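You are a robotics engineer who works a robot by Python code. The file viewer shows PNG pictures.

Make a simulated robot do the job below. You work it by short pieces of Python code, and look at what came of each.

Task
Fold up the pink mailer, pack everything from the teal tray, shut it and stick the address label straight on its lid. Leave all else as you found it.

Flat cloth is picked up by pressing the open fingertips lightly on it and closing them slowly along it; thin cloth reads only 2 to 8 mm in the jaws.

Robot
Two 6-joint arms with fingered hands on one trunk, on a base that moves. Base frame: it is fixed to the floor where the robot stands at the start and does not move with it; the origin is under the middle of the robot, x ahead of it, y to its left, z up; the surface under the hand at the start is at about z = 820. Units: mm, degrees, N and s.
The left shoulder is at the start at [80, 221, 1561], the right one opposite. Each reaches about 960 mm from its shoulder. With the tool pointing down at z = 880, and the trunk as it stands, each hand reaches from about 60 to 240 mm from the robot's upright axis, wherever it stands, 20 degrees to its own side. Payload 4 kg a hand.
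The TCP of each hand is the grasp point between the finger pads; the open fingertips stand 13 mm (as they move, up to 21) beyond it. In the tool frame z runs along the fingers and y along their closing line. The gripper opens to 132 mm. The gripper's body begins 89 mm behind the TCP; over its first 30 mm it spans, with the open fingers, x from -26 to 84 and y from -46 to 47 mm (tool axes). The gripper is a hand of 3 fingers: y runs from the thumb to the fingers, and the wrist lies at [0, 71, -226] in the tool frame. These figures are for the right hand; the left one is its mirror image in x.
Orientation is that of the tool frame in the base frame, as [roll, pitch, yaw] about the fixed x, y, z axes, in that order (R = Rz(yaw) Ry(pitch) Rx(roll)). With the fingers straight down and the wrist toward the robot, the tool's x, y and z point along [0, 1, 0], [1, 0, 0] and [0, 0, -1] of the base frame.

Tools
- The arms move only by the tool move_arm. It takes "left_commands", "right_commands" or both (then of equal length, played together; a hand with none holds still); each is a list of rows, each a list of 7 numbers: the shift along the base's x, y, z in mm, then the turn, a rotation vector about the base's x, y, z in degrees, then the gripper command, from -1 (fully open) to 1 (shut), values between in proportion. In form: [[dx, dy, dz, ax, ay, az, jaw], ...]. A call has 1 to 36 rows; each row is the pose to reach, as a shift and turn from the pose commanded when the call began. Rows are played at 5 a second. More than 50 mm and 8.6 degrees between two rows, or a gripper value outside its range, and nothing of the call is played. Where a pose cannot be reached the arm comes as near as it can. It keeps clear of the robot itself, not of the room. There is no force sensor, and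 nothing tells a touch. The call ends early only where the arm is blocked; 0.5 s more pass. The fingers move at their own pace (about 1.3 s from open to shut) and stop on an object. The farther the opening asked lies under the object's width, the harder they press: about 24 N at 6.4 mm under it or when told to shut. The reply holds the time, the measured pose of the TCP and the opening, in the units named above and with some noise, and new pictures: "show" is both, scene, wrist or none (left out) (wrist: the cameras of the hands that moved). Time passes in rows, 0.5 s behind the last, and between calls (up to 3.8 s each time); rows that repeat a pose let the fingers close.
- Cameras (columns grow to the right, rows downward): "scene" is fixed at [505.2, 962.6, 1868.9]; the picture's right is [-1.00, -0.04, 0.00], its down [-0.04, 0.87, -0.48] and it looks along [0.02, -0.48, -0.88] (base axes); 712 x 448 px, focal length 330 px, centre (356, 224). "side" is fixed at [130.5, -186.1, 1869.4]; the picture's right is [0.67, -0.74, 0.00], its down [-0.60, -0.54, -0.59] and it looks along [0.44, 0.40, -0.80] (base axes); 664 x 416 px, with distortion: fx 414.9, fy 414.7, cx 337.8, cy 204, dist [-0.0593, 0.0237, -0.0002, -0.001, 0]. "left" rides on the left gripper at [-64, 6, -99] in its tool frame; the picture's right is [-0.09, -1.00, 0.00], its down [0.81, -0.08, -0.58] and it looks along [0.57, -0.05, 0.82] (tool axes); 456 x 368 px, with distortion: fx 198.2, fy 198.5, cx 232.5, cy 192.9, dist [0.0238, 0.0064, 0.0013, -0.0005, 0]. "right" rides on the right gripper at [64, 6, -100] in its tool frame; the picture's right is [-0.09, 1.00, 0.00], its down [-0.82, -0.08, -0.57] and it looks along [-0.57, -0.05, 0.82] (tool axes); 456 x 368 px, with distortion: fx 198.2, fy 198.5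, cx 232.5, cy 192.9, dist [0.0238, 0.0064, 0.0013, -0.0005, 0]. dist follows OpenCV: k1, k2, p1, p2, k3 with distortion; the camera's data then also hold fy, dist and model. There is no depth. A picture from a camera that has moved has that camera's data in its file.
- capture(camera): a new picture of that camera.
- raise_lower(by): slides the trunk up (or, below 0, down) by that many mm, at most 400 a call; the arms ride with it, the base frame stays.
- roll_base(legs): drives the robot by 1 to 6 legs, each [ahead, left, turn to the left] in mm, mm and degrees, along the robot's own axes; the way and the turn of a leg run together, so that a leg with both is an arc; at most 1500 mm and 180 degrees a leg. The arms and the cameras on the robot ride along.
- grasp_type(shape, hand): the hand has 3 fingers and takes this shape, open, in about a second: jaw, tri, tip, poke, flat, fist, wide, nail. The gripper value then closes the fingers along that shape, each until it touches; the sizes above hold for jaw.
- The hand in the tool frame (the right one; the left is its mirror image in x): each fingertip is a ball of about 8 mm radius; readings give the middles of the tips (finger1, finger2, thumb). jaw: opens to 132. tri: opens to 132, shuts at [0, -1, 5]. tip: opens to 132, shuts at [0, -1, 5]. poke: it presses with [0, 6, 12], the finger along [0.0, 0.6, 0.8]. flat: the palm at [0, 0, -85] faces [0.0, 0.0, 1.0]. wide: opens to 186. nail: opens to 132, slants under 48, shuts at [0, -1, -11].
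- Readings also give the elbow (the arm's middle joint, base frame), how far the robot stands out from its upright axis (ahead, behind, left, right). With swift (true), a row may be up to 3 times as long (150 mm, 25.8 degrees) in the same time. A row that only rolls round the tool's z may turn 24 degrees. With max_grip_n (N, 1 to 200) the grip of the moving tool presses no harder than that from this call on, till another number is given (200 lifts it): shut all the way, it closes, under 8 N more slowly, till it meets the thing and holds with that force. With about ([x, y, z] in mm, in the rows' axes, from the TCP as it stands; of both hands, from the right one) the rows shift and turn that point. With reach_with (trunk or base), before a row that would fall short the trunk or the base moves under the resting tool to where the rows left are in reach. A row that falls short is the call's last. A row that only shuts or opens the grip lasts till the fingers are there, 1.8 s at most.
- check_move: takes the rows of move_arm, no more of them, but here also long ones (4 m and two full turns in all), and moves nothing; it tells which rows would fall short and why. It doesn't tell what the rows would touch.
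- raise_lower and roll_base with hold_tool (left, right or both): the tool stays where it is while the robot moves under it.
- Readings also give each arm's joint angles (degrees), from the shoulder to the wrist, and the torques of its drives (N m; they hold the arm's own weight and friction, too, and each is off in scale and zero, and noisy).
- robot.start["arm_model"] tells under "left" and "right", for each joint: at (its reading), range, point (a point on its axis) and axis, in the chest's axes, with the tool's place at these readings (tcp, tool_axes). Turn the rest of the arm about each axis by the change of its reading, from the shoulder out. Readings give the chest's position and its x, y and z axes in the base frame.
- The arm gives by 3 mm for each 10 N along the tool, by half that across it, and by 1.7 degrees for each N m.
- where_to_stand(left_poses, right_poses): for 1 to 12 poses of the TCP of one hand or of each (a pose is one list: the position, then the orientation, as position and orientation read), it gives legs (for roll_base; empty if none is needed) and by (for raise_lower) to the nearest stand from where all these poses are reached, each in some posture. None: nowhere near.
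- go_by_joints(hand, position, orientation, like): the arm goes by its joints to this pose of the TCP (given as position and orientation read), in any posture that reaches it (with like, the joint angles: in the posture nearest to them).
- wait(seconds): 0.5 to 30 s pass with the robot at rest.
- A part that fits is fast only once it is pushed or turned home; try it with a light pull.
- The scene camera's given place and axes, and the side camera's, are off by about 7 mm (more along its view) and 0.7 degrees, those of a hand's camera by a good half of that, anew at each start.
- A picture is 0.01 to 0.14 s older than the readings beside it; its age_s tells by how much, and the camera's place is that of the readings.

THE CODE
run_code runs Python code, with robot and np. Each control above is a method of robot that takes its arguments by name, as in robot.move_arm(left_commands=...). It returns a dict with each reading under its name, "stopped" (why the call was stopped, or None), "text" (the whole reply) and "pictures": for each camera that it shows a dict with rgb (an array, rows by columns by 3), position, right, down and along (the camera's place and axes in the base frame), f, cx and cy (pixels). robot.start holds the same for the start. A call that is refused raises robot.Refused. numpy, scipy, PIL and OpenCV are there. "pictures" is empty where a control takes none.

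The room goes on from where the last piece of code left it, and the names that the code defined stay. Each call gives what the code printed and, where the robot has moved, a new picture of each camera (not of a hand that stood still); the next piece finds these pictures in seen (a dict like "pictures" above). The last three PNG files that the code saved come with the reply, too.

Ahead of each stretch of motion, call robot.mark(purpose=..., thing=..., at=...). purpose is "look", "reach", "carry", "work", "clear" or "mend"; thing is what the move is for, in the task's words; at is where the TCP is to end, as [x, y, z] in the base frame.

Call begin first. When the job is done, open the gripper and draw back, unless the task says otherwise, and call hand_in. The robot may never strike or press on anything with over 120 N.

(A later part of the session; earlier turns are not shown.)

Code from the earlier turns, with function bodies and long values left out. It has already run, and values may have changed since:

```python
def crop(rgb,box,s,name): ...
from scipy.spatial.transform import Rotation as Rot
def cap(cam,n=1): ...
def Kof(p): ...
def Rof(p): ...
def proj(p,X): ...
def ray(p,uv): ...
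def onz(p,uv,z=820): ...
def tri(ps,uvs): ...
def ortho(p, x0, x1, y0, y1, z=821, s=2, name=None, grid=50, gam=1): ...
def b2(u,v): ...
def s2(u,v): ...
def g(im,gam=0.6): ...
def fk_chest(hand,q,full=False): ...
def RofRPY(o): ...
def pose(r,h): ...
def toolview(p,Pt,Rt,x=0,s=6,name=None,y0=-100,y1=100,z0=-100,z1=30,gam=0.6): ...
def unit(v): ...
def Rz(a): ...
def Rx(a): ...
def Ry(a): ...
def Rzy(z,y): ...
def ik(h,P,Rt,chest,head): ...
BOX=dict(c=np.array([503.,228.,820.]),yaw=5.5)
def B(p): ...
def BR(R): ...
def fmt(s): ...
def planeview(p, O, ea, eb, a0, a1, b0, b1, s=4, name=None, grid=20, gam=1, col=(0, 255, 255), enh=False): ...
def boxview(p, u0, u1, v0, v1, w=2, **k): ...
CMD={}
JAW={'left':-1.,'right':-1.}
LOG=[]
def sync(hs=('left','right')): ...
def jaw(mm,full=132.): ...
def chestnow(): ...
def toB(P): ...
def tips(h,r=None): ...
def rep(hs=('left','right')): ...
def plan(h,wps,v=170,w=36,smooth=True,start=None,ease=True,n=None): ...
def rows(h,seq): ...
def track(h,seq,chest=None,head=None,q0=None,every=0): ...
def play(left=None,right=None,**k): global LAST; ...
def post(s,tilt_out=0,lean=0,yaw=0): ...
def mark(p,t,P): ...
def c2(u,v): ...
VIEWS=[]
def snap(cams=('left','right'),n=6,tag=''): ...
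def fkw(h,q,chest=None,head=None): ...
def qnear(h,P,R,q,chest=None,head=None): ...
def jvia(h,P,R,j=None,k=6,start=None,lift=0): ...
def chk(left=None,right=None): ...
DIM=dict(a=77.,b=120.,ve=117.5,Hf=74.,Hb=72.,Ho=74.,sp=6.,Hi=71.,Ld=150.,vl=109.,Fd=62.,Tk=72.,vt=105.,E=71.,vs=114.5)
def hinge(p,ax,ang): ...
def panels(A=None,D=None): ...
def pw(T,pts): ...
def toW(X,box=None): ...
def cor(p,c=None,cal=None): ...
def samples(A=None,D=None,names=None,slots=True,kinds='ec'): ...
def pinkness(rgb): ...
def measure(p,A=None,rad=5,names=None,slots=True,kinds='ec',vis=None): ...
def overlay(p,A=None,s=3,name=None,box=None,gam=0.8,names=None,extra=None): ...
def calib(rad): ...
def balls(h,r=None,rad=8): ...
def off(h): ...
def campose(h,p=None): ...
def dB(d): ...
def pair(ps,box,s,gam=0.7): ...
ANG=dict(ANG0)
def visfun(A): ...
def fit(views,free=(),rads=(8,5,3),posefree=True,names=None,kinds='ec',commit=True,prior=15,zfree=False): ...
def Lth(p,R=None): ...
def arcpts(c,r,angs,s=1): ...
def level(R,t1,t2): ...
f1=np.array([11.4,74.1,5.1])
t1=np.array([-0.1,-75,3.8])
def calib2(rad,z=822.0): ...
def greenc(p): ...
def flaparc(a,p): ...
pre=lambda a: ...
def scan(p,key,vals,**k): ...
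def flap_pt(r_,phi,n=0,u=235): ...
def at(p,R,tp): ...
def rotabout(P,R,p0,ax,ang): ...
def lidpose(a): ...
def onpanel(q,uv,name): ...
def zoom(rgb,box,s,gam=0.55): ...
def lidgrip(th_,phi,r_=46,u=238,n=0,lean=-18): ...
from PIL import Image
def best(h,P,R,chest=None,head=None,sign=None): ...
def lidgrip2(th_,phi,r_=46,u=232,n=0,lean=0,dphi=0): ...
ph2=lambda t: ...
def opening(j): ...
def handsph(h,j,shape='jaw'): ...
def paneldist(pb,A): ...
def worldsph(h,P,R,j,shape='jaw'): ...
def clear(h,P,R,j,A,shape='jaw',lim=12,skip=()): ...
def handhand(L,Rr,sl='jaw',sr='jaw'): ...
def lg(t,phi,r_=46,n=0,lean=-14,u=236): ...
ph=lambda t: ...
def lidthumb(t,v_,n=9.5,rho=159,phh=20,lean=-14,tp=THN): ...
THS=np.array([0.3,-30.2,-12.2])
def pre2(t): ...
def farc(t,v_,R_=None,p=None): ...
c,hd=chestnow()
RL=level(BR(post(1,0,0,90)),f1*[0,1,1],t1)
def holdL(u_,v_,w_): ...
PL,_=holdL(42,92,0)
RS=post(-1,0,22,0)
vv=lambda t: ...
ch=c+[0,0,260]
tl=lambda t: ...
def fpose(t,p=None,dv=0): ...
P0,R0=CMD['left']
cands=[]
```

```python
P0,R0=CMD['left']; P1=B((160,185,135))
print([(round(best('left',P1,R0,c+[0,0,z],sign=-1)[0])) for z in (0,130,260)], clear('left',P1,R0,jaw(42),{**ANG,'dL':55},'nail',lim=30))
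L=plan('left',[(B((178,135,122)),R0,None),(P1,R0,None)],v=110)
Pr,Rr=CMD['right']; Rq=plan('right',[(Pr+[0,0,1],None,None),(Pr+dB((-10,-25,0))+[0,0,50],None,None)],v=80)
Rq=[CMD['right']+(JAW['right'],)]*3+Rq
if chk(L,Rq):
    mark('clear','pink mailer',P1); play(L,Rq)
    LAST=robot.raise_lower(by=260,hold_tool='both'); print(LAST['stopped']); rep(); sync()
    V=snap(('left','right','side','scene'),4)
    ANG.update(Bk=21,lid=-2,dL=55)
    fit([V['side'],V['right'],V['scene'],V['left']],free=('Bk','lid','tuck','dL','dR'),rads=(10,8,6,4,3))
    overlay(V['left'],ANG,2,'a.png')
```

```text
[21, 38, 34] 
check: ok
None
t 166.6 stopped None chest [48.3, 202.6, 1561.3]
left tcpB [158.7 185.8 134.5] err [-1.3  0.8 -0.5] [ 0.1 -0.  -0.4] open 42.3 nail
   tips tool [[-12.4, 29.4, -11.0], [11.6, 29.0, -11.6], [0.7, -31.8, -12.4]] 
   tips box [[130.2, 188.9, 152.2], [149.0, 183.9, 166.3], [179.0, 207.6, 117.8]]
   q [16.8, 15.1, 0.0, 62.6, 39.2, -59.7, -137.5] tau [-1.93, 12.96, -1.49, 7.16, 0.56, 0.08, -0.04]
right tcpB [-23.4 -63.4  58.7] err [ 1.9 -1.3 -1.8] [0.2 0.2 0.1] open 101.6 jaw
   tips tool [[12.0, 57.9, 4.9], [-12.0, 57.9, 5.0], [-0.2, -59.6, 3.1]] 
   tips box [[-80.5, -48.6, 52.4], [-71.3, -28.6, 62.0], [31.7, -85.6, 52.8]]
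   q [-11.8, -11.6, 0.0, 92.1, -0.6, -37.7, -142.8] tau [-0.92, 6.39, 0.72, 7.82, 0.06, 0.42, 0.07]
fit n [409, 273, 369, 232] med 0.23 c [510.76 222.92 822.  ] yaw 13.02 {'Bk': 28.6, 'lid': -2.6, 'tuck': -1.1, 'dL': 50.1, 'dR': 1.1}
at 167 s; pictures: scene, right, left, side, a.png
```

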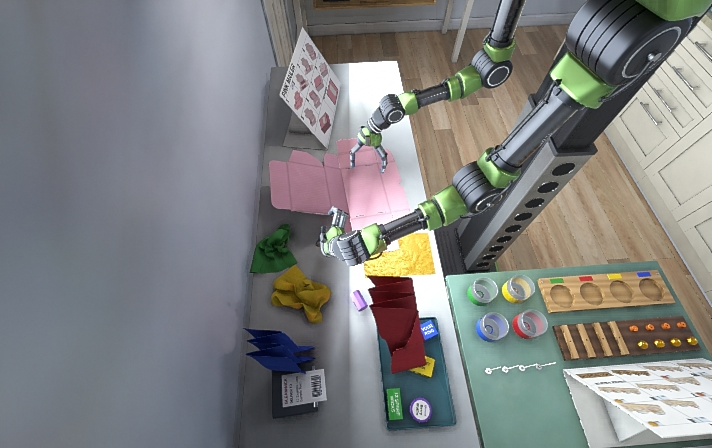

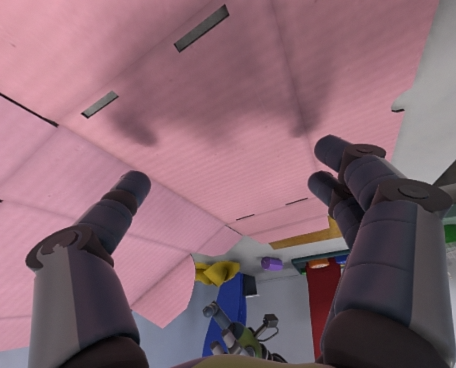

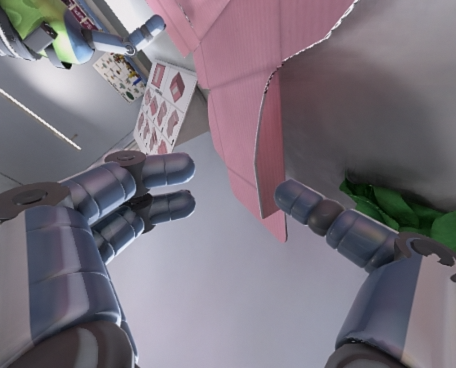

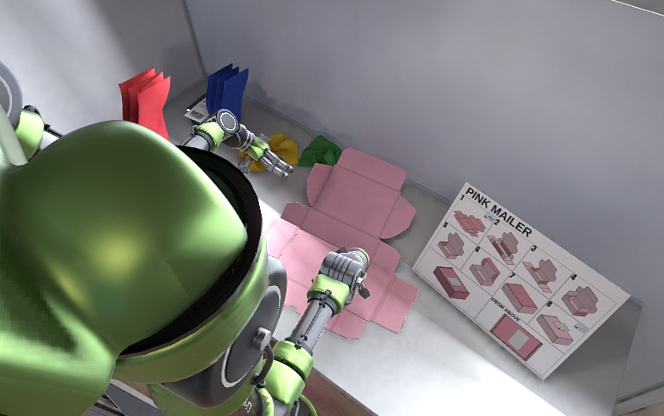

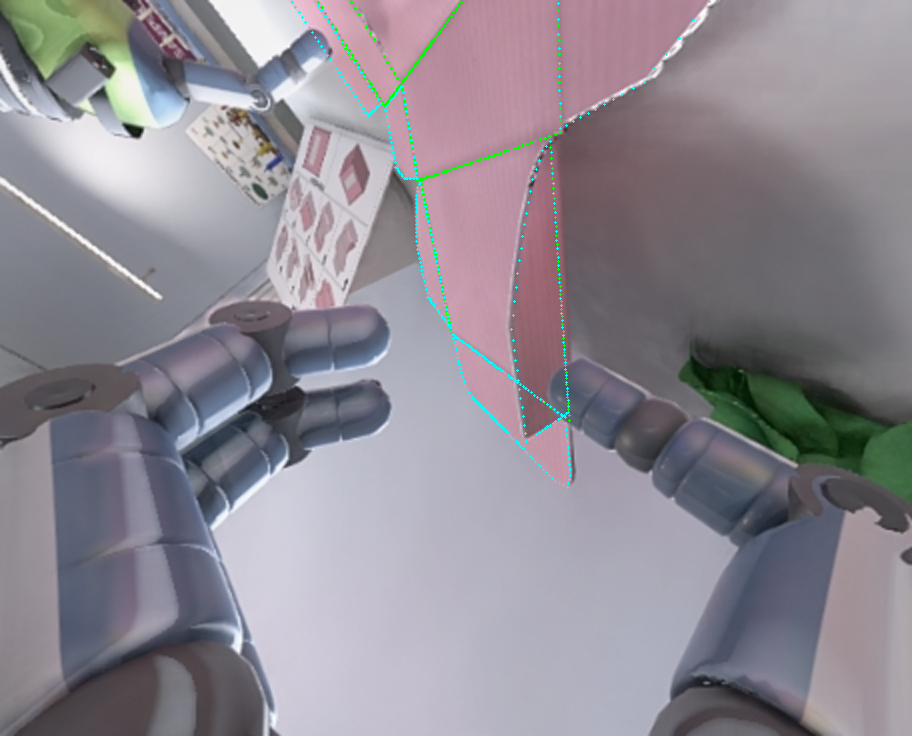

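```python
def both(L,Rq,sl='jaw',sr='jaw',A=None,lim=6,every=1,skipL=(),skipR=()):
    L=list(L) if L else [CMD['left']+(JAW['left'],)]; Rq=list(Rq) if Rq else [CMD['right']+(JAW['right'],)]
    N=max(len(L),len(Rq)); L+=[L[-1]]*(N-len(L)); Rq+=[Rq[-1]]*(N-len(Rq)); A=A or ANG
    hh=[handhand(a,b,sl,sr) for a,b in zip(L,Rq)]; i=int(np.argmin([x[0] for x in hh])); print('hand-hand min',hh[i],'row',i,'of',N)
    for h,S_,sh,sk in (('left',L,sl,skipL),('right',Rq,sr,skipR)):
        prev=None
        for i,s in enumerate(S_):
            if i%every and i!=N-1: continue
            t=clear(h,*s,A,sh,lim,sk)
            if t and t!=prev: print(' ',h,i,t)
            prev=t
RL=level(BR(post(1,0,0,90)),f1*[0,1,1],t1)
Pa,_=holdL(42,92,45); Pb,_=holdL(42,92,14)
L=plan('left',[(B((105,165,120)),Rot.from_rotvec(0.45*Rot.from_matrix(RL@CMD['left'][1].T).as_rotvec()).as_matrix()@CMD['left'][1],jaw(90)),(Pa,RL,-1),(Pb,RL,-1)],v=150)
E0p=np.array([-(DIM['a']+DIM['Hf']+11),25,9.0])
Ps,Rs=at(E0p+[0,0,9],post(-1,0,22,0),THS)
Rq=plan('right',jvia('right',Ps+[0,0,14],Rs,jaw(42),k=6,lift=15)+[(Ps,Rs,None)],v=150,w=40)
track('left',L); track('right',Rq); both(L,Rq,'jaw','nail')
print(chk(L,Rq))
```

```text
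left 13 rows, margin 16.4 max step 10.3 end [-27.  22.  47. -32. -93. -50.]
right 23 rows, margin 19.6 max step 9.0 end [-40.  -8.  86.  10. -93.  32.]
hand-hand min (-18, 'cam', 'f2') row 12 of 23
  left 12 thtip/oL:3 f2tip/base:4 f1tip/base:4 thtip/table:5
check: ok
True
at 167 s; pictures: scene, side
```

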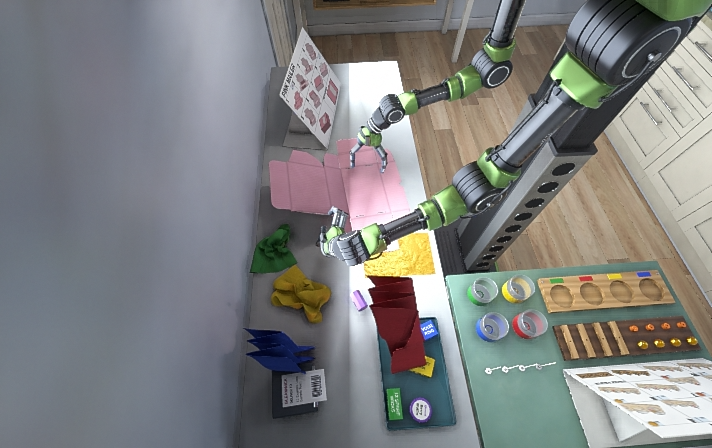

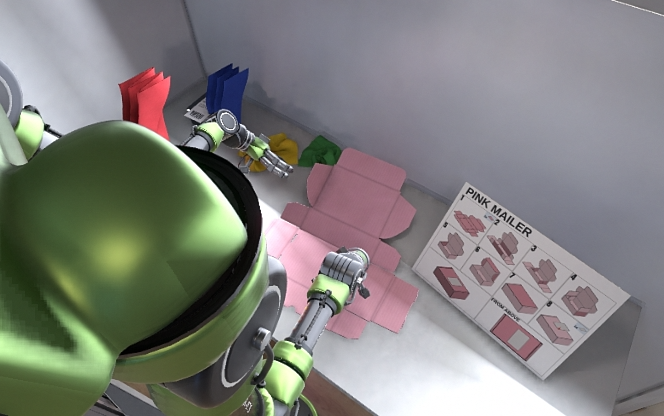

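```python
L0=[CMD['left']+(JAW['left'],)]*10+L
hh=[handhand(a,b,'jaw','nail') for a,b in zip(L0,Rq)]; print([x[0] for x in hh])
if min(x[0] for x in hh)>12:
    mark('reach','front wall of the pink mailer',Ps)
    LAST=robot.grasp_type(shape='nail',hand='right'); JAW['right']=-1
    Rq=plan('right',jvia('right',Ps+[0,0,14],Rs,jaw(42),k=6,lift=15)+[(Ps,Rs,None)],v=150,w=40)
    play(L0,Rq); rep()
    V=snap(('left','right','scene'),6)
    fit([V['right'],V['scene'],V['left']],free=('Bk','lid'),rads=(6,4,3))
    overlay(V['right'],ANG,2,'a.png')
```

```text
[272, 257, 243, 230, 218, 206, 196, 188, 180, 173, 162, 147, 133, 120, 110, 102, 96, 89, 86, 90, 86, 81, 81]
t 172.7 stopped None chest [48.3, 200.4, 1561.0]
left tcpB [41.3 91.5 17.4] err [-0.7 -0.1 -1.1] [ 0.2 -0.3 -0. ] open 132.1 nail
   tips tool [[-12.3, 74.2, 6.7], [11.6, 73.8, 4.6], [0.0, -74.7, 3.8]] 
   tips box [[29.0, 17.3, 11.2], [52.9, 17.7, 13.4], [41.4, 166.2, 13.1]]
   q [-27.5, 20.4, 0.0, 49.0, -31.8, -93.7, -50.2] tau [-1.8, 14.67, -1.51, 5.57, -0.48, -0.17, -0.14]
right tcpB [-128.3   23.6   17.6] err [-0.5 -1.1 -0.4] [-0.1 -0.  -0.2] open 41.1 nail
   tips tool [[12.2, 29.0, -11.3], [-11.4, 28.6, -10.8], [0.5, -28.9, -11.8]] 
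   tips box [[-105.6, 35.7, 38.9], [-105.9, 12.1, 38.3], [-159.6, 24.2, 17.7]]
   q [-40.7, -8.5, 0.0, 86.5, 9.8, -93.1, 32.8] tau [0.16, 7.07, 0.84, 6.86, 0.08, -0.27, 0.04]
fit n [127, 364, 86] med 0.20 c [511.13 224.07 822.  ] yaw 12.89 {'Bk': 27.9, 'lid': -2.1}
at 173 s; pictures: scene, right, left, side, a.png
```

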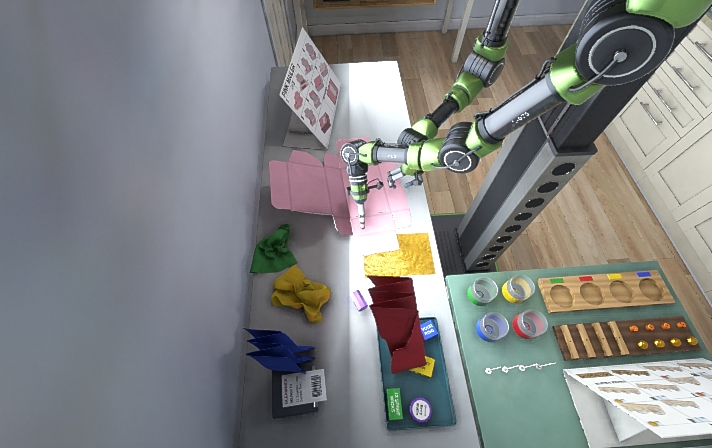

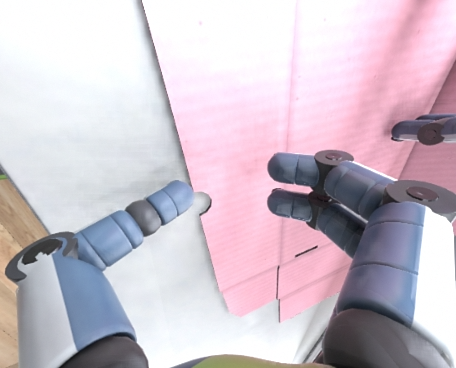

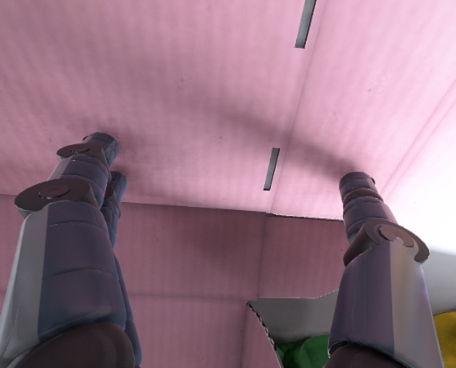

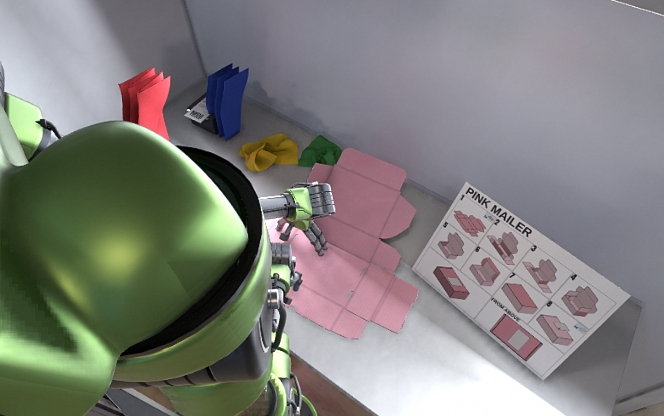

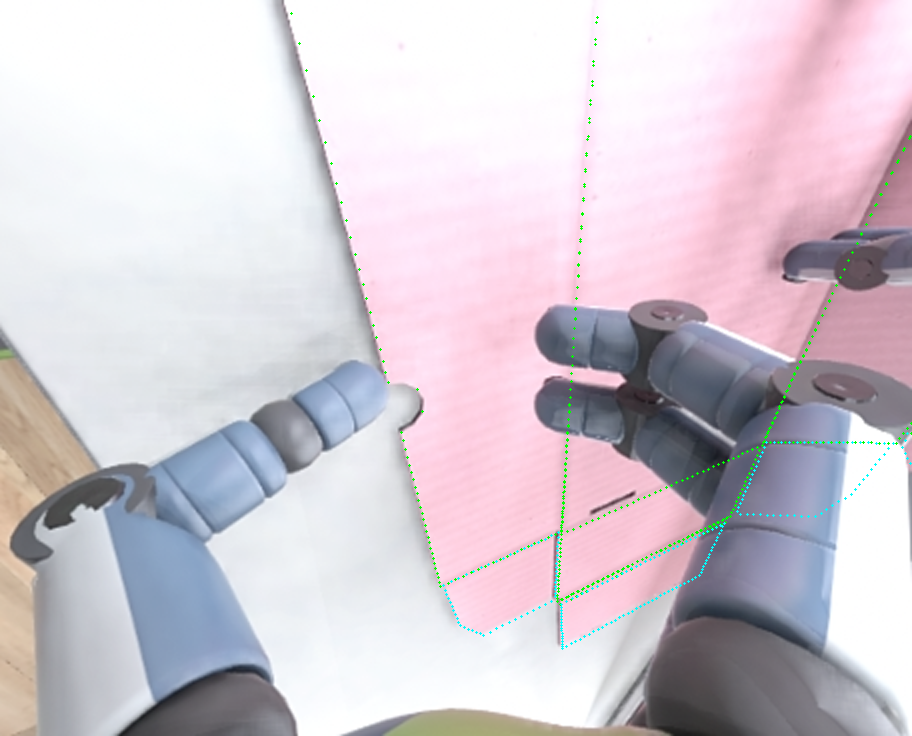

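```python
Pb,_=holdL(42,92,0.5)
L=plan('left',[(Pb,RL,-1)],v=30)
ed=-(DIM['a']+DIM['Hf'])
Rq=plan('right',[(*at((ed-11,25,8.5),RS,THS),None)],v=20)
Rq+=[Rq[-1]]*(len(L)-len(Rq))
Rq+=plan('right',[(*at((ed+2.5,25,8.5),RS,THS),None)],start=Rq[-1],n=4,ease=False)
Rq+=[(*fpose(t),jaw(42)) for t in (0,3,7,12,18,25,33,42,51,60)]
mark('work','front wall of the pink mailer',Rq[-1][0]); play(L,Rq); rep()
V=snap(('left','right','scene'),4); ANG['F']=58
fit([V['right'],V['scene'],V['left']],free=('F',),rads=(8,6,4,3))
overlay(V['right'],ANG,2,'a.png')
```

```text
t 176.8 stopped None chest [47.1, 200.6, 1561.5]
left tcpB [43.  90.2 11.7] err [ 0.9 -1.4  6.7] [ 0.2 -0.4 -0. ] open 132.0 nail
   tips tool [[-11.9, 73.7, 5.2], [10.9, 73.7, 5.8], [-0.7, -75.8, 3.2]] 
   tips box [[31.3, 16.5, 6.9], [54.1, 16.5, 6.5], [42.2, 166.0, 8.0]]
   q [-27.2, 22.0, 0.0, 45.2, -31.9, -91.7, -49.1] tau [-1.78, 8.86, -1.42, 1.71, 0.32, 0.77, -0.04]
right tcpB [-83.3  23.   69.5] err [-1.9 -1.7  0.6] [ 0.  -0.   0.1] open 42.1 nail
   tips tool [[12.2, 29.0, -11.3], [-11.4, 28.6, -10.8], [0.0, -29.8, -12.3]] 
   tips box [[-60.7, 35.2, 90.8], [-60.8, 11.6, 90.2], [-115.5, 22.9, 69.7]]
   q [-36.5, -4.2, 0.0, 91.0, 9.0, -102.5, 30.0] tau [-0.74, 8.42, 0.26, 6.64, -0.09, -0.16, 0.14]
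fit n [138, 357, 83] med 0.19 c [513.64 224.17 822.  ] yaw 13.14 {'F': 30.0}
at 177 s; pictures: scene, right, left, side, a.png
```

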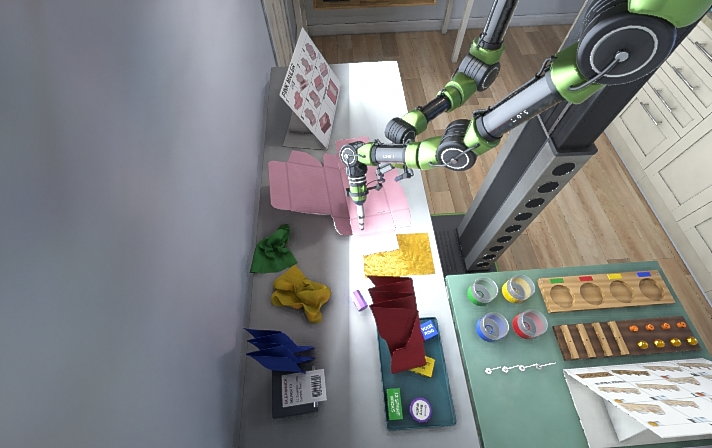

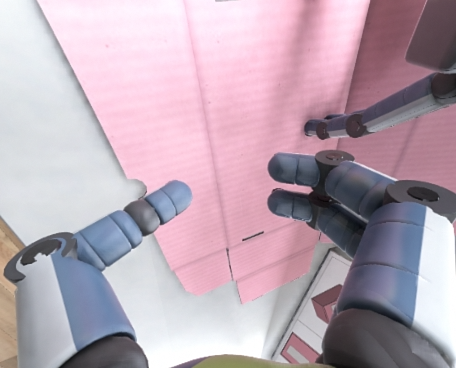

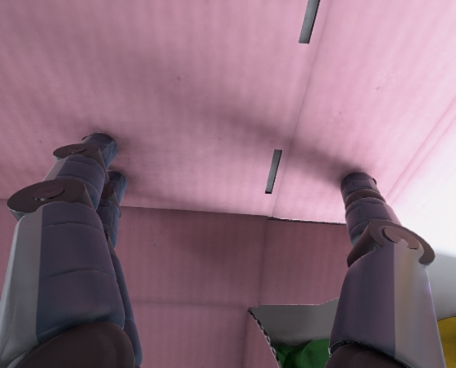

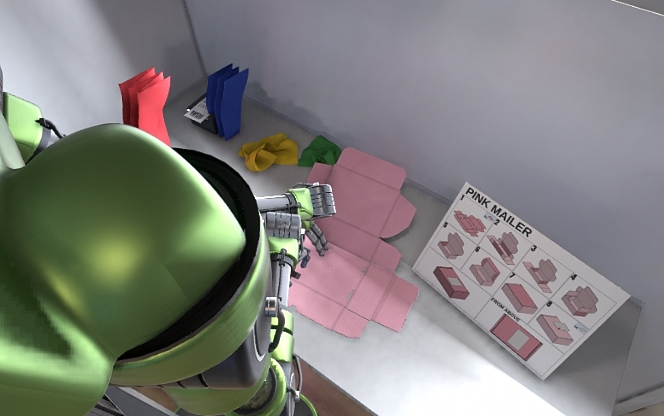

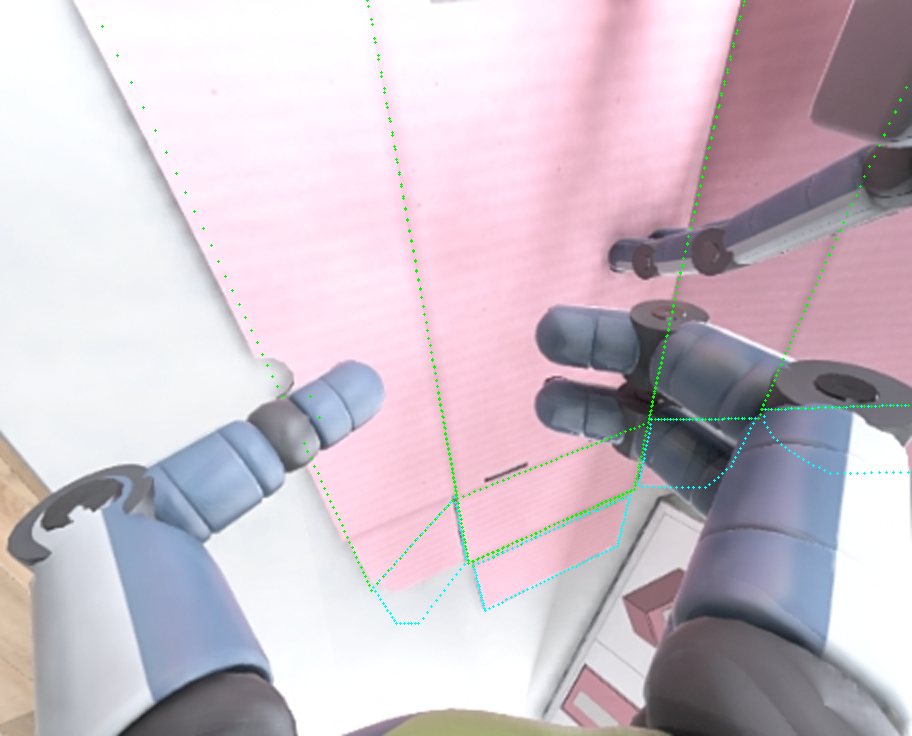

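```python
ANG['F']=2
fit([V['right'],V['scene'],V['left']],free=('F',),rads=(8,6,4,3))
overlay(V['right'],ANG,2,'a.png')
for i,r in enumerate(LOG):
    if 'left_position' in r:
        try:
            P,R=pose(r,'left'); tp=np.array(r['left_fingertips'])[2]
            print(i,r['t'],r['left_shape'],r['left_opening'],'thumb',(P+R@tp-[0,0,822]).round(1),'tool',tp,'R z',r['right_position'][2]-822,'tau',r['left_joint torques'])
        except Exception as e: print(i,e)
```

```text
fit n [173, 356, 85] med 0.20 c [513.51 224.51 822.  ] yaw 13.12 {'F': 1.8}
0 10.4 jaw 132.0 thumb [682.9 481.3 224.8] tool [ -0.2 -75.2   4.2] R z 199.5 tau [-1.39, 19.04, -1.49, 6.63, -0.55, 0.14, -0.12]
1 15.4 nail 55.1 thumb [699.1 437.5  39.5] tool [  0.  -31.6  -8.6] R z 19.700000000000045 tau [-1.54, 20.3, -1.55, 6.94, -0.44, -0.07, -0.16]
2 17.8 nail 42.1 thumb [708.5 433.5  11. ] tool [  0.3 -30.2 -12.2] R z 20.100000000000023 tau [-1.64, 21.34, -1.43, 6.5, -0.42, -0.01, -0.11]
3 19.2 nail 43.3 thumb [706.1 424.2  10.4] tool [  0.2 -30.8 -12. ] R z 19.700000000000045 tau [-2.94, 20.11, -1.46, 5.4, 0.24, -0.01, -0.15]
4 21.1 nail 42.2 thumb [707.8 415.5  26.7] tool [  0.  -30.9 -12.5] R z 19.600000000000023 tau [-1.12, 21.7, -1.35, 6.63, -0.35, -0.13, -0.22]
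5 24.0 nail 42.2 thumb [712.3 430.1   8.2] tool [  0.  -30.9 -12.5] R z 18.799999999999955 tau [-1.26, 21.11, -1.44, 6.23, -0.23, 0.13, -0.09]
6 25.5 nail 44.0 thumb [713.5 419.3   8.6] tool [ -0.1 -32.1 -12.3] R z 19.200000000000045 tau [-4.99, 19.91, -1.37, 5.59, 1.15, 0.17, -0.1]
7 27.2 nail 42.1 thumb [714.5 412.3  22.4] tool [  0.  -29.9 -11.8] R z 19.700000000000045 tau [-4.31, 22.0, -1.55, 7.78, 1.06, 0.29, -0.19]
8 29.9 nail 42.4 thumb [718.7 368.1  66.8] tool [  0.  -29.9 -11.8] R z 19.299999999999955 tau [-1.69, 21.63, -1.45, 6.73, -0.12, 0.1, -0.13]
9 32.4 nail 42.4 thumb [669.9 421.3  55.9] tool [  0.  -29.9 -11.8] R z 15.799999999999955 tau [-1.26, 18.81, -1.4, 6.97, -0.17, 0.11, -0.13]
10 34.4 nail 42.4 thumb [640.4 418.8  46.2] tool [  0.  -29.9 -11.8] R z 15.399999999999977 tau [-1.37, 17.14, -1.36, 6.75, -0.13, 0.06, -0.15]
11 36.3 nail 42.4 thumb [636.9 418.3  41.7] tool [  0.  -29.9 -11.8] R z 16.299999999999955 tau [-1.47, 16.88, -1.45, 6.63, -0.14, 0.14, -0.14]
12 40.5 nail 42.4 thumb [690.2 418.7  19.4] tool [  0.  -29.9 -11.8] R z 14.200000000000045 tau [-1.74, 19.4, -1.51, 6.91, -0.2, 0.05, -0.16]
13 43.7 nail 40.6 thumb [696.7 390.   53.9] tool [  0.5 -26.5 -14.2] R z 16.100000000000023 tau [-6.28, 17.56, -1.29, 5.09, 2.13, 0.16, -0.23]
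14 46.6 nail 41.4 thumb [702.3 334.5  74.1] tool [ -0.3 -28.8 -12.5] R z 16.0 tau [-2.21, 17.51, -1.48, 4.77, -0.03, 0.11, -0.07]
15 48.6 nail 42.8 thumb [700.  373.2  82.4] tool [  0.1 -30.1 -11.5] R z 16.0 tau [-1.83, 19.97, -1.32, 7.31, -0.23, 0.02, -0.12]
16 51.7 nail 20.2 thumb [708.8 379.5  30. ] tool [  0.3 -19.1 -11.8] R z 18.399999999999977 tau [-1.58, 21.01, -1.46, 6.61, -0.03, 0.09, -0.11]
17 53.9 nail 3.2 thumb [708.8 373.7  36. ] tool [ -0.4 -11.6 -13.9] R z 18.100000000000023 tau [0.29, 19.77, -1.43, 6.98, -0.69, -0.21, -0.23]
18 56.2 nail 2.2 thumb [673.  369.8 103. ] tool [ -0.4 -11.6 -13.9] R z 16.700000000000045 tau [-0.1, 16.14, -1.5, 9.6, -0.66, 1.09, 0.16]
19 58.6 nail 1.4 thumb [708.8 374.5  38.1] tool [  0.6 -11.7 -12.9] R z 16.5 tau [-0.9, 21.11, -1.57, 6.78, -0.62, 0.51, 0.05]
20 60.9 nail 42.1 thumb [734.1 403.5  79.3] tool [ -0.3 -29.5 -12.1] R z 16.399999999999977 tau [-1.88, 19.62, -1.5, 7.01, -0.44, 0.27, -0.09]
21 63.0 nail 42.1 thumb [780.5 393.3  22.2] tool [ -0.3 -29.5 -12.1] R z 16.399999999999977 tau [-1.5, 21.86, -1.41, 5.52, -0.37, -0.05, -0.15]
22 64.2 nail 13.9 thumb [782.8 379.8  21.5] tool [  0.2 -16.3 -10.9] R z 16.399999999999977 tau [-1.24, 20.94, -1.5, 5.65, -0.55, -0.3, -0.23]
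23 67.3 nail 1.4 thumb [799.8 427.7  29.7] tool [  0.   -7.3 -13.4] R z 18.100000000000023 tau [-0.88, 23.89, -1.54, 6.65, -0.81, -0.07, -0.09]
24 69.9 nail 1.1 thumb [799.9 398.7  42. ] tool [  0.   -7.3 -13.4] R z 18.100000000000023 tau [-1.83, 21.46, -1.5, 6.9, -0.72, 0.23, -0.08]
25 73.4 nail 1.0 thumb [844.8 403.5  41.7] tool [  0.   -7.3 -13.4] R z 15.700000000000045 tau [0.3, 25.82, -1.43, 9.08, -1.54, 0.9, 0.37]
26 77.1 nail 0.2 thumb [823.2 407.   42.8] tool [  0.2  -6.  -13.8] R z 15.899999999999977 tau [-0.81, 23.16, -1.27, 7.56, -0.72, 0.37, -0.02]
27 80.0 nail 0.1 thumb [771.8 467.2  34.2] tool [  0.1  -4.2 -15.6] R z 14.799999999999955 tau [1.91, 19.73, -1.42, 7.69, -1.73, -0.05, -0.25]
28 84.2 nail 0.1 thumb [800.5 445.9  35.4] tool [  0.1  -4.2 -15.6] R z 14.5 tau [-1.51, 21.83, -1.45, 7.45, -0.55, 0.28, -0.07]
29 86.2 nail 0.1 thumb [815.1 465.8  30.5] tool [  0.1  -4.2 -15.6] R z 14.700000000000045 tau [3.16, 24.96, -1.52, 9.1, -2.08, 0.69, 0.39]
30 99.9 nail 0.1 thumb [823.8 487.5  31. ] tool [  0.   -3.7 -15.3] R z 14.799999999999955 tau [-2.05, 21.99, -1.52, 7.05, -0.58, 0.33, -0.03]
31 103.6 nail 38.2 thumb [699.9 461.6  91. ] tool [ -0.2 -28.2 -11.9] R z 62.700000000000045 tau [-1.24, 21.86, -1.54, 7.02, 0.13, -0.2, -0.19]
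32 108.1 nail 3.6 thumb [710.  416.9  44.7] tool [  0.6  -7.  -15.3] R z 17.799999999999955 tau [-0.98, 21.97, -1.47, 6.52, 0.03, -0.1, -0.17]
33 110.1 nail 2.1 thumb [674.1 411.8 106.4] tool [  0.6  -7.  -15.3] R z 17.700000000000045 tau [0.49, 18.32, -1.3, 8.17, 0.1, 0.62, 0.0]
34 113.4 nail 1.2 thumb [534.6 391.5 162.3] tool [  0.6  -7.  -15.3] R z 17.899999999999977 tau [-1.15, 7.48, -1.56, 6.71, 0.71, 0.18, -0.05]
35 156.0 nail 41.6 thumb [555.2 391.1 162.7] tool [  0.1 -28.7 -11.7] R z 17.200000000000045 tau [-1.91, 6.57, -1.36, 7.09, 0.98, 0.3, 0.0]
36 159.2 nail 42.3 thumb [682.6 376.7  98.5] tool [  0.7 -31.8 -12.4] R z 17.200000000000045 tau [-2.51, 14.84, -1.53, 6.63, 0.61, 0.44, -0.1]
37 162.0 nail 42.3 thumb [638.6 465.5 117.5] tool [  0.7 -31.8 -12.4] R z 59.89999999999998 tau [-1.36, 14.55, -1.48, 6.91, 0.61, 0.32, -0.04]
38 172.7 nail 132.1 thumb [513.6 394.2  13.1] tool [  0.  -74.7   3.8] R z 17.600000000000023 tau [-1.8, 14.67, -1.51, 5.57, -0.48, -0.17, -0.14]
39 176.8 nail 132.0 thumb [515.2 395.3   8. ] tool [ -0.7 -75.8   3.2] R z 69.5 tau [-1.78, 8.86, -1.42, 1.71, 0.32, 0.77, -0.04]
at 177 s; pictures: a.png
```

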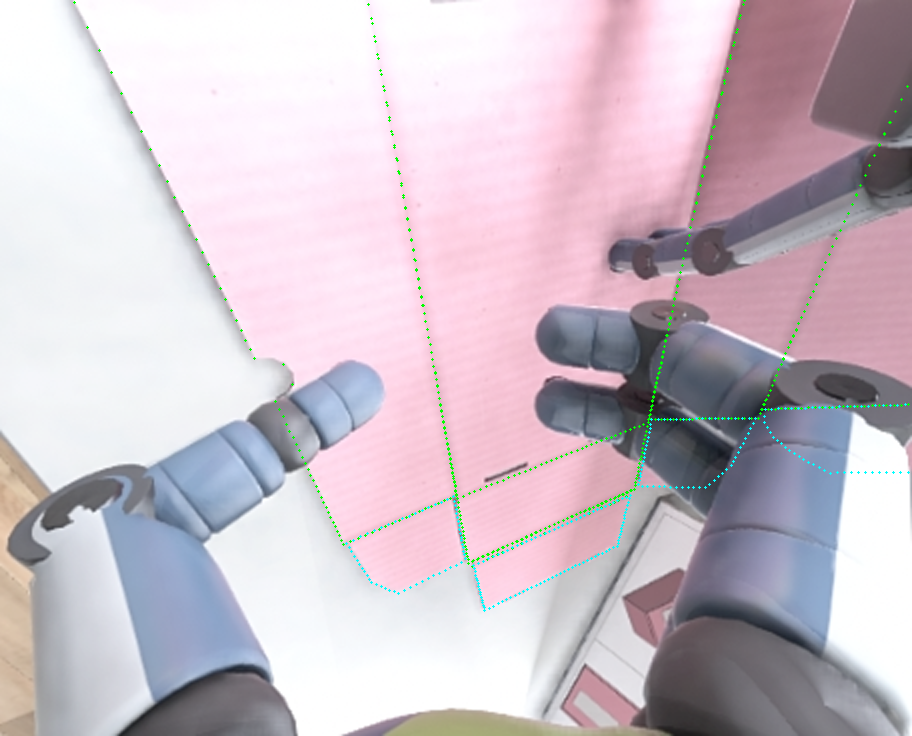

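```python
def force(h,r,r0):
    q=np.array(r[h+'_joint angles'],float); P,R=fkw(h,q); J=[]
    for i in range(7):
        dq=q.copy(); dq[i]+=0.1; J.append((fkw(h,dq)[0]-P)/np.radians(0.1)/1000 if i!=2 else np.zeros(3))
    J=np.array(J); dt=np.array(r[h+'_joint torques'])-np.array(r0[h+'_joint torques']); w=np.array([1,1,0,1,2,2,0.])
    F=np.linalg.lstsq(J*w[:,None],dt*w,rcond=None)[0]; return (Rz(-BOX['yaw'])@F).round(1)   # force the hand exerts, box axes
HOV=LOG[38]; print('holder',force('left',LAST,HOV), 'old scoop',force('left',LOG[13],LOG[15]),force('left',LOG[6],LOG[5]),force('left',LOG[7],LOG[5]))
ANG['F']=0
Pb=CMD['left'][0]+[0,0,-5]
L=plan('left',[(Pb,RL,-1)],v=10)
Rq=plan('right',[(*at((ed-8,25,30),RS,THS),None),(*at((ed-10,25,8.5),RS,THS),None,50)],v=110)
Rq+=plan('right',[(*at((ed+6,25,8.5),RS,THS),None)],start=Rq[-1],n=4,ease=False)
mark('mend','front wall of the pink mailer',Rq[-1][0]); play(L,Rq); rep()
print('holder',force('left',LAST,HOV),'scoop',force('right',LAST,HOV))
V=snap(('left','right','scene'),4)
fit([V['right'],V['scene'],V['left']],free=('F',),rads=(6,4,3))
Image.fromarray(zoom(V['right']['rgb'],(110,130,270,270),6,1.6)).save('a.png')
```

```text
holder [  1.1  -0.6 -15.6] old scoop [-1.8 -8.4 -5.4] [-1.7 -5.8 -1.9] [-1.  -5.1  1.8]
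t 179.4 stopped None chest [43.2, 199.3, 1559.7]
left tcpB [41.  90.1 11.3] err [ 1.  -1.4 11.3] [ 0.2 -0.7  0.1] open 131.4 nail
   tips tool [[-12.2, 74.9, 4.1], [12.7, 74.1, 4.9], [-0.7, -75.8, 3.2]] 
   tips box [[28.8, 15.2, 7.7], [53.7, 16.0, 7.2], [40.4, 165.9, 7.4]]
   q [-27.2, 22.5, 0.0, 44.1, -31.9, -91.2, -48.8] tau [-2.52, 3.93, -1.41, -0.81, 1.53, 1.34, -0.2]
right tcpB [-116.3   23.6   11.2] err [-5.4 -1.1  2.7] [ 0.   0.4 -0.1] open 45.4 nail
   tips tool [[12.2, 29.0, -11.3], [-11.4, 28.6, -10.8], [0.4, -34.0, -11.2]] 
   tips box [[-93.5, 35.7, 32.4], [-93.7, 12.1, 31.8], [-152.0, 24.1, 9.1]]
   q [-38.9, -5.6, 0.0, 82.3, 9.7, -92.4, 30.8] tau [1.3, 11.62, 0.61, 8.04, -1.33, 1.28, 0.13]
holder [ -0.   -2.5 -26.6] scoop [ 8.9 -0.7 -3.1]
fit n [138, 361, 80] med 0.24 c [513.77 224.48 822.  ] yaw 13.15 {'F': 0.9}
at 179 s; pictures: scene, right, side, a.png
```

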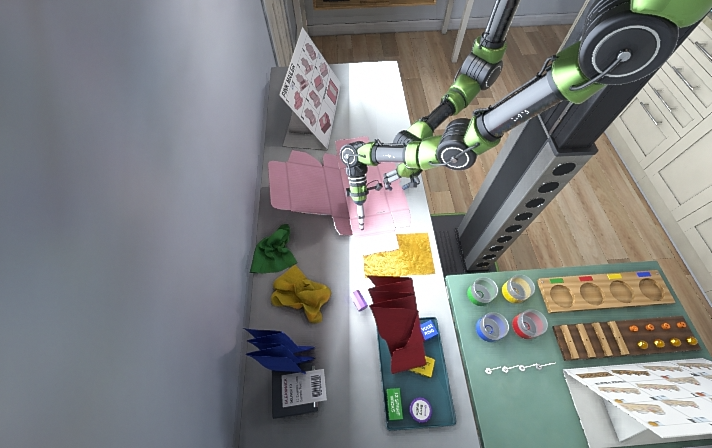

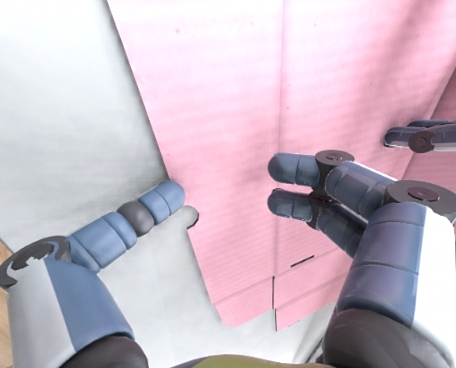

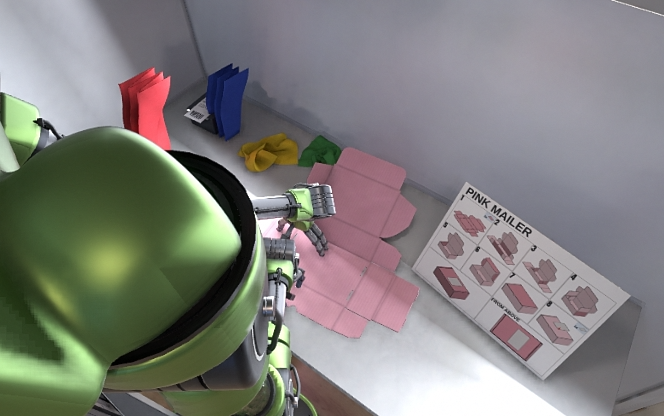

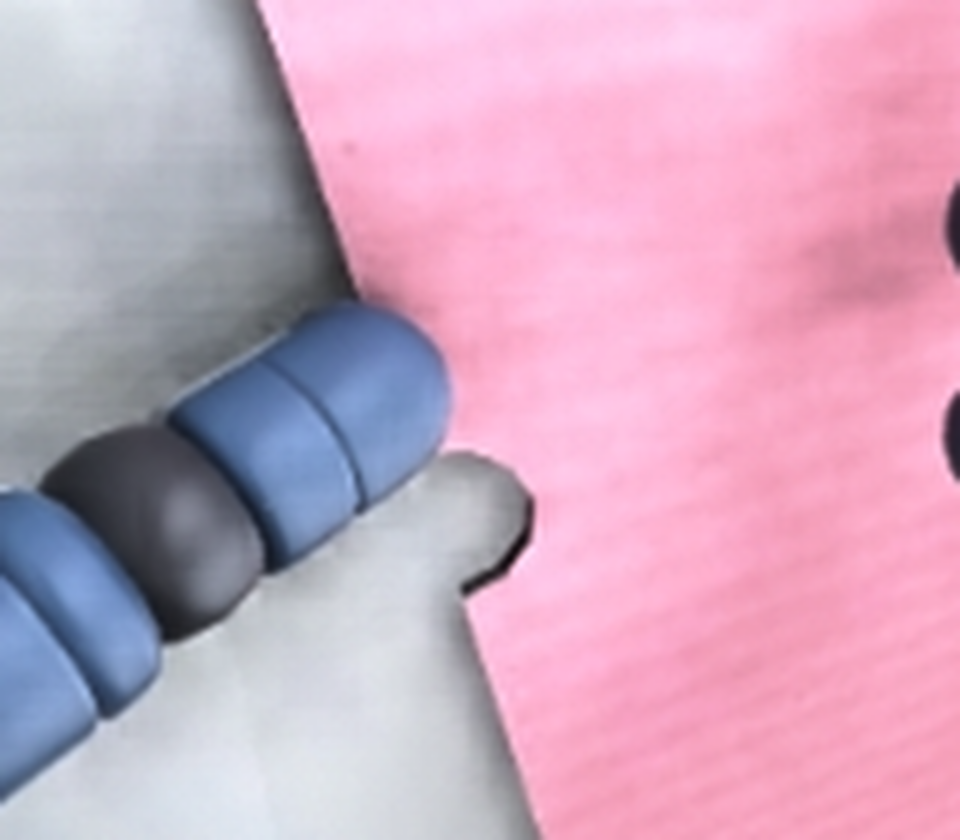

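```python
def pre2(t): return np.interp(t,[0,15,30,50,70,95,125,170],[10.5,11.5,10.5,8.5,6.5,5,13,16])
Rq=[(*fpose(t),jaw(42)) for t in (0,2,4.5,8,12,17,23,30,37,45)]
mark('work','front wall of the pink mailer',Rq[-1][0]); play(None,Rq); rep(('right',))
print('holder',force('left',LAST,HOV),'scoop',force('right',LAST,HOV))
V=snap(('left','right','scene'),4)
```

```text
t 182.7 stopped None chest [45.0, 199.3, 1560.6]
right tcpB [-95.   23.9  56.5] err [-2.3 -0.8  1. ] [ 0.1  0.  -0.2] open 41.9 nail
   tips tool [[12.2, 29.0, -11.3], [-11.4, 28.6, -10.8], [0.3, -29.9, -12.0]] 
   tips box [[-72.3, 35.9, 77.9], [-72.6, 12.3, 77.2], [-127.2, 24.3, 56.4]]
   q [-37.3, -4.9, 0.0, 89.5, 9.1, -100.1, 30.4] tau [-0.64, 7.68, 0.53, 7.02, -0.02, -0.26, 0.06]
holder [ -0.2  -2.4 -29. ] scoop [-0.   0.7  0.7]
at 183 s; pictures: scene, right, side
```

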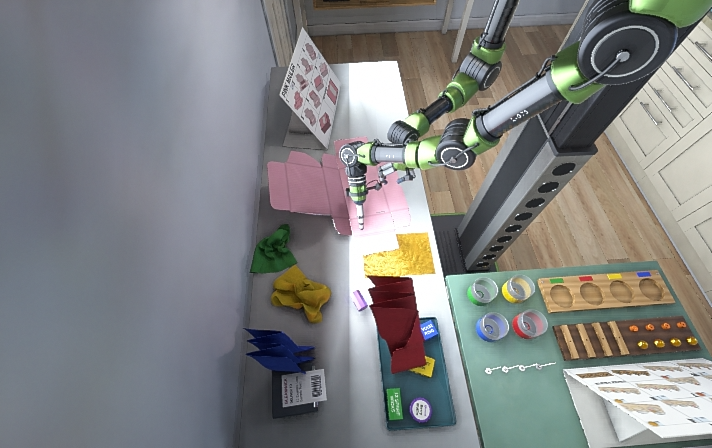

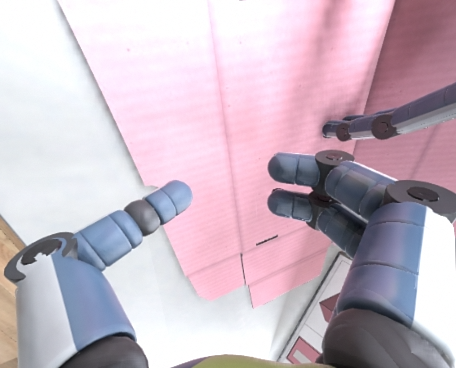

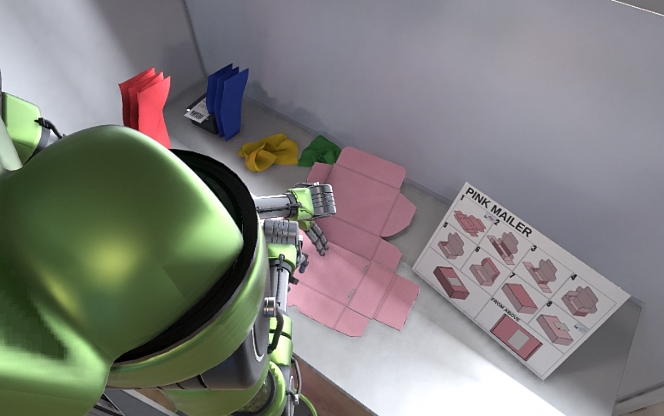

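```python
V=snap(('left','right','scene','side'),10)
for vs in (['right','scene','left'],['right','side','scene','left']):
    ANG['F']=2; fit([V[k] for k in vs],free=('F','oR','iR'),rads=(6,4,3),commit=False)
ANG['F']=2; fit([V['right'],V['scene'],V['left']],free=('F',),rads=(6,4,3))
Image.fromarray(zoom(V['right']['rgb'],(120,170,340,330),5,1.6)).save('a.png')
old=[p for p in VIEWS if p['cam']=='right']; print(len(old))
Image.fromarray(zoom(V['side']['rgb'],(290,280,400,350),8,1.0)).save('b.png')
```

```text
fit n [177, 361, 81] med 0.21 c [516.61 224.51 822.  ] yaw 13.90 {'F': 1.5, 'oR': 0.2, 'iR': -0.2}
fit n [177, 385, 363, 77] med 0.19 c [516.79 223.93 822.  ] yaw 13.93 {'F': 1.1, 'oR': -0.1, 'iR': 0.3}
fit n [177, 361, 81] med 0.21 c [516.62 224.49 822.  ] yaw 13.92 {'F': 1.3}
34
at 183 s; pictures: a.png, b.png
```

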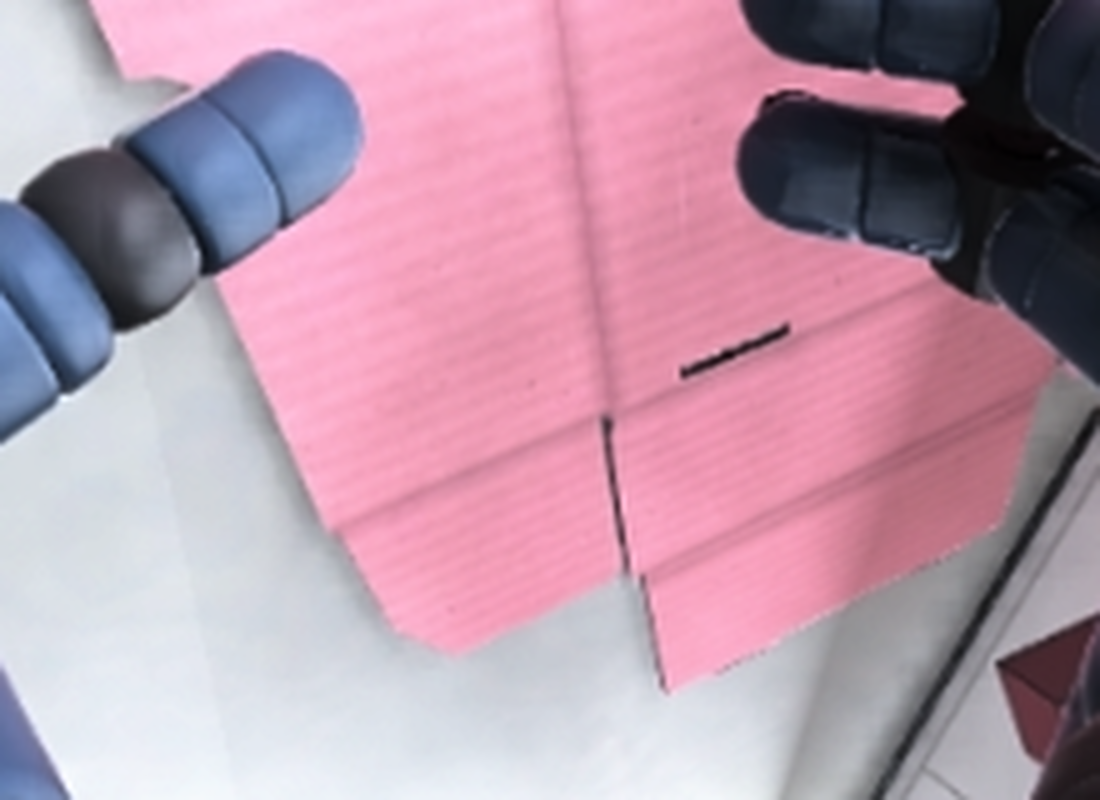

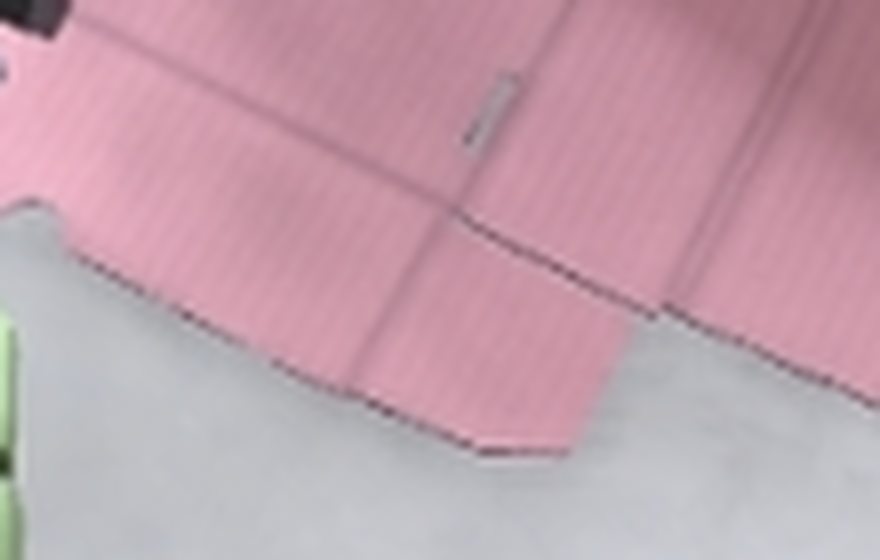

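```python
p=cap('right',24); q=cap('left',24)
a=zoom(p['rgb'],(310,100,400,160),10,0.7); b=zoom(p['rgb'],(255,140,345,230),10,0.5); c_=zoom(p['rgb'],(120,160,210,250),10,0.7)
Image.fromarray(a).save('a.png'); Image.fromarray(np.hstack([c_,b])).save('b.png')
for i,r in enumerate(LOG[:16]):
    P,R=pose(r,'right'); tp=np.array(r['right_fingertips']); print(i,r['right_shape'],r['right_opening'],[(P+R@x)[2].round(1)-822 for x in tp],R[:,2].round(2),r['right_joint torques'])
print([ (k,v['tag'],v['cam']) for k,v in enumerate(VIEWS)][:60])
```

```text
0 jaw 49.6 [195.10000000000002, 205.9000000000001, 189.79999999999995] [-0.05  0.49 -0.87] [-0.2, 5.69, 0.32, 7.71, 0.23, 0.58, 0.11]
1 jaw 49.9 [12.5, 23.899999999999977, 13.5] [ 0.02  0.49 -0.87] [-0.74, 3.7, 0.73, 6.84, -0.09, 0.23, 0.02]
2 jaw 49.5 [12.899999999999977, 24.299999999999955, 13.700000000000045] [ 0.02  0.49 -0.87] [-0.19, 4.65, 0.2, 6.27, -0.29, 0.47, -0.1]
3 jaw 50.9 [12.5, 23.899999999999977, 12.899999999999977] [ 0.02  0.49 -0.87] [0.23, 4.62, 0.44, 6.44, -0.13, 0.27, 0.05]
4 jaw 50.7 [12.399999999999977, 23.799999999999955, 12.799999999999955] [ 0.02  0.49 -0.87] [-0.71, 4.45, 0.23, 6.26, -0.09, 0.14, 0.04]
5 jaw 48.9 [11.5, 23.0, 12.399999999999977] [ 0.02  0.5  -0.87] [-0.18, 15.01, 0.6, 5.08, -0.68, -0.06, -0.14]
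6 jaw 51.2 [11.799999999999955, 23.299999999999955, 12.799999999999955] [ 0.03  0.5  -0.87] [-1.83, 13.84, 0.71, 5.24, -0.04, -0.06, 0.04]
7 jaw 51.4 [12.299999999999955, 23.700000000000045, 13.200000000000045] [ 0.03  0.49 -0.87] [-2.63, 13.86, 0.34, 4.51, 0.41, -0.53, 0.07]
8 jaw 50.4 [12.0, 23.399999999999977, 12.899999999999977] [ 0.03  0.5  -0.87] [-1.3, 13.26, 0.68, 5.28, -0.13, -0.46, -0.05]
9 jaw 129.9 [9.299999999999955, 18.799999999999955, 10.200000000000045] [ 0.02  0.42 -0.91] [-0.22, 17.21, 0.58, 6.96, 0.04, 0.13, 0.02]
10 jaw 131.8 [8.700000000000045, 18.100000000000023, 9.0] [ 0.02  0.42 -0.91] [-0.94, 13.04, 0.81, 6.44, 0.11, -0.23, 0.05]
11 jaw 131.9 [8.5, 18.700000000000045, 10.100000000000023] [ 0.03  0.42 -0.91] [-1.15, 6.7, 0.19, 4.55, -0.18, -0.79, -0.04]
12 jaw 131.4 [8.100000000000023, 16.399999999999977, 8.200000000000045] [ 0.03  0.42 -0.91] [-0.41, 11.25, 0.57, 2.66, -0.54, -0.52, -0.28]
13 jaw 130.6 [9.399999999999977, 18.5, 9.899999999999977] [ 0.03  0.42 -0.91] [-2.76, 11.03, 0.52, 2.87, 0.38, -0.42, 0.01]
14 jaw 131.7 [9.100000000000023, 18.399999999999977, 9.899999999999977] [ 0.03  0.42 -0.91] [-2.23, 9.38, 0.15, 2.09, -0.01, -0.83, -0.15]
15 jaw 131.7 [9.600000000000023, 18.600000000000023, 9.700000000000045] [ 0.03  0.42 -0.91] [-2.26, 9.27, 0.5, 2.52, -0.27, -0.7, -0.18]
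[(0, 'flat', 'left'), (1, 'flat', 'right'), (2, 'flat', 'scene'), (3, 'flat', 'side'), (4, 'flat', 'left'), (5, 'flat', 'right'), (6, 'flat', 'side'), (7, 'flat', 'left'), (8, 'flat', 'right'), (9, 'flat', 'scene'), (10, 'flat', 'side'), (11, 'flat', 'left'), (12, 'flat', 'right'), (13, 'flat', 'scene'), (14, 'flat', 'side'), (15, '', 'left'), (16, '', 'left'), (17, '', 'right'), (18, '', 'left'), (19, '', 'right'), (20, '', 'left'), (21, '', 'right'), (22, '', 'left'), (23, '', 'right'), (24, '', 'scene'), (25, '', 'side'), (26, '', 'left'), (27, '', 'right'), (28, '', 'left'), (29, '', 'right'), (30, '', 'scene'), (31, '', 'side'), (32, '', 'left'), (33, '', 'right'), (34, '', 'scene'), (35, '', 'side'), (36, '', 'scene'), (37, '', 'side'), (38, '', 'left'), (39, '', 'scene'), (40, '', 'side'), (41, '', 'left'), (42, '', 'right'), (43, '', 'scene'), (44, '', 'side'), (45, '', 'left'), (46, '', 'right'), (47, '', 'left'), (48, '', 'right'), (49, '', 'scene'), (50, '', 'side'), (51, '', 'left'), (52, '', 'right'), (53, '', 'left'), (54, '', 'right'), (55, '', 'left'), (56, '', 'right'), (57, '', 'scene'), (58, '', 'side'), (59, '', 'left')]
at 183 s; pictures: a.png, b.png
```

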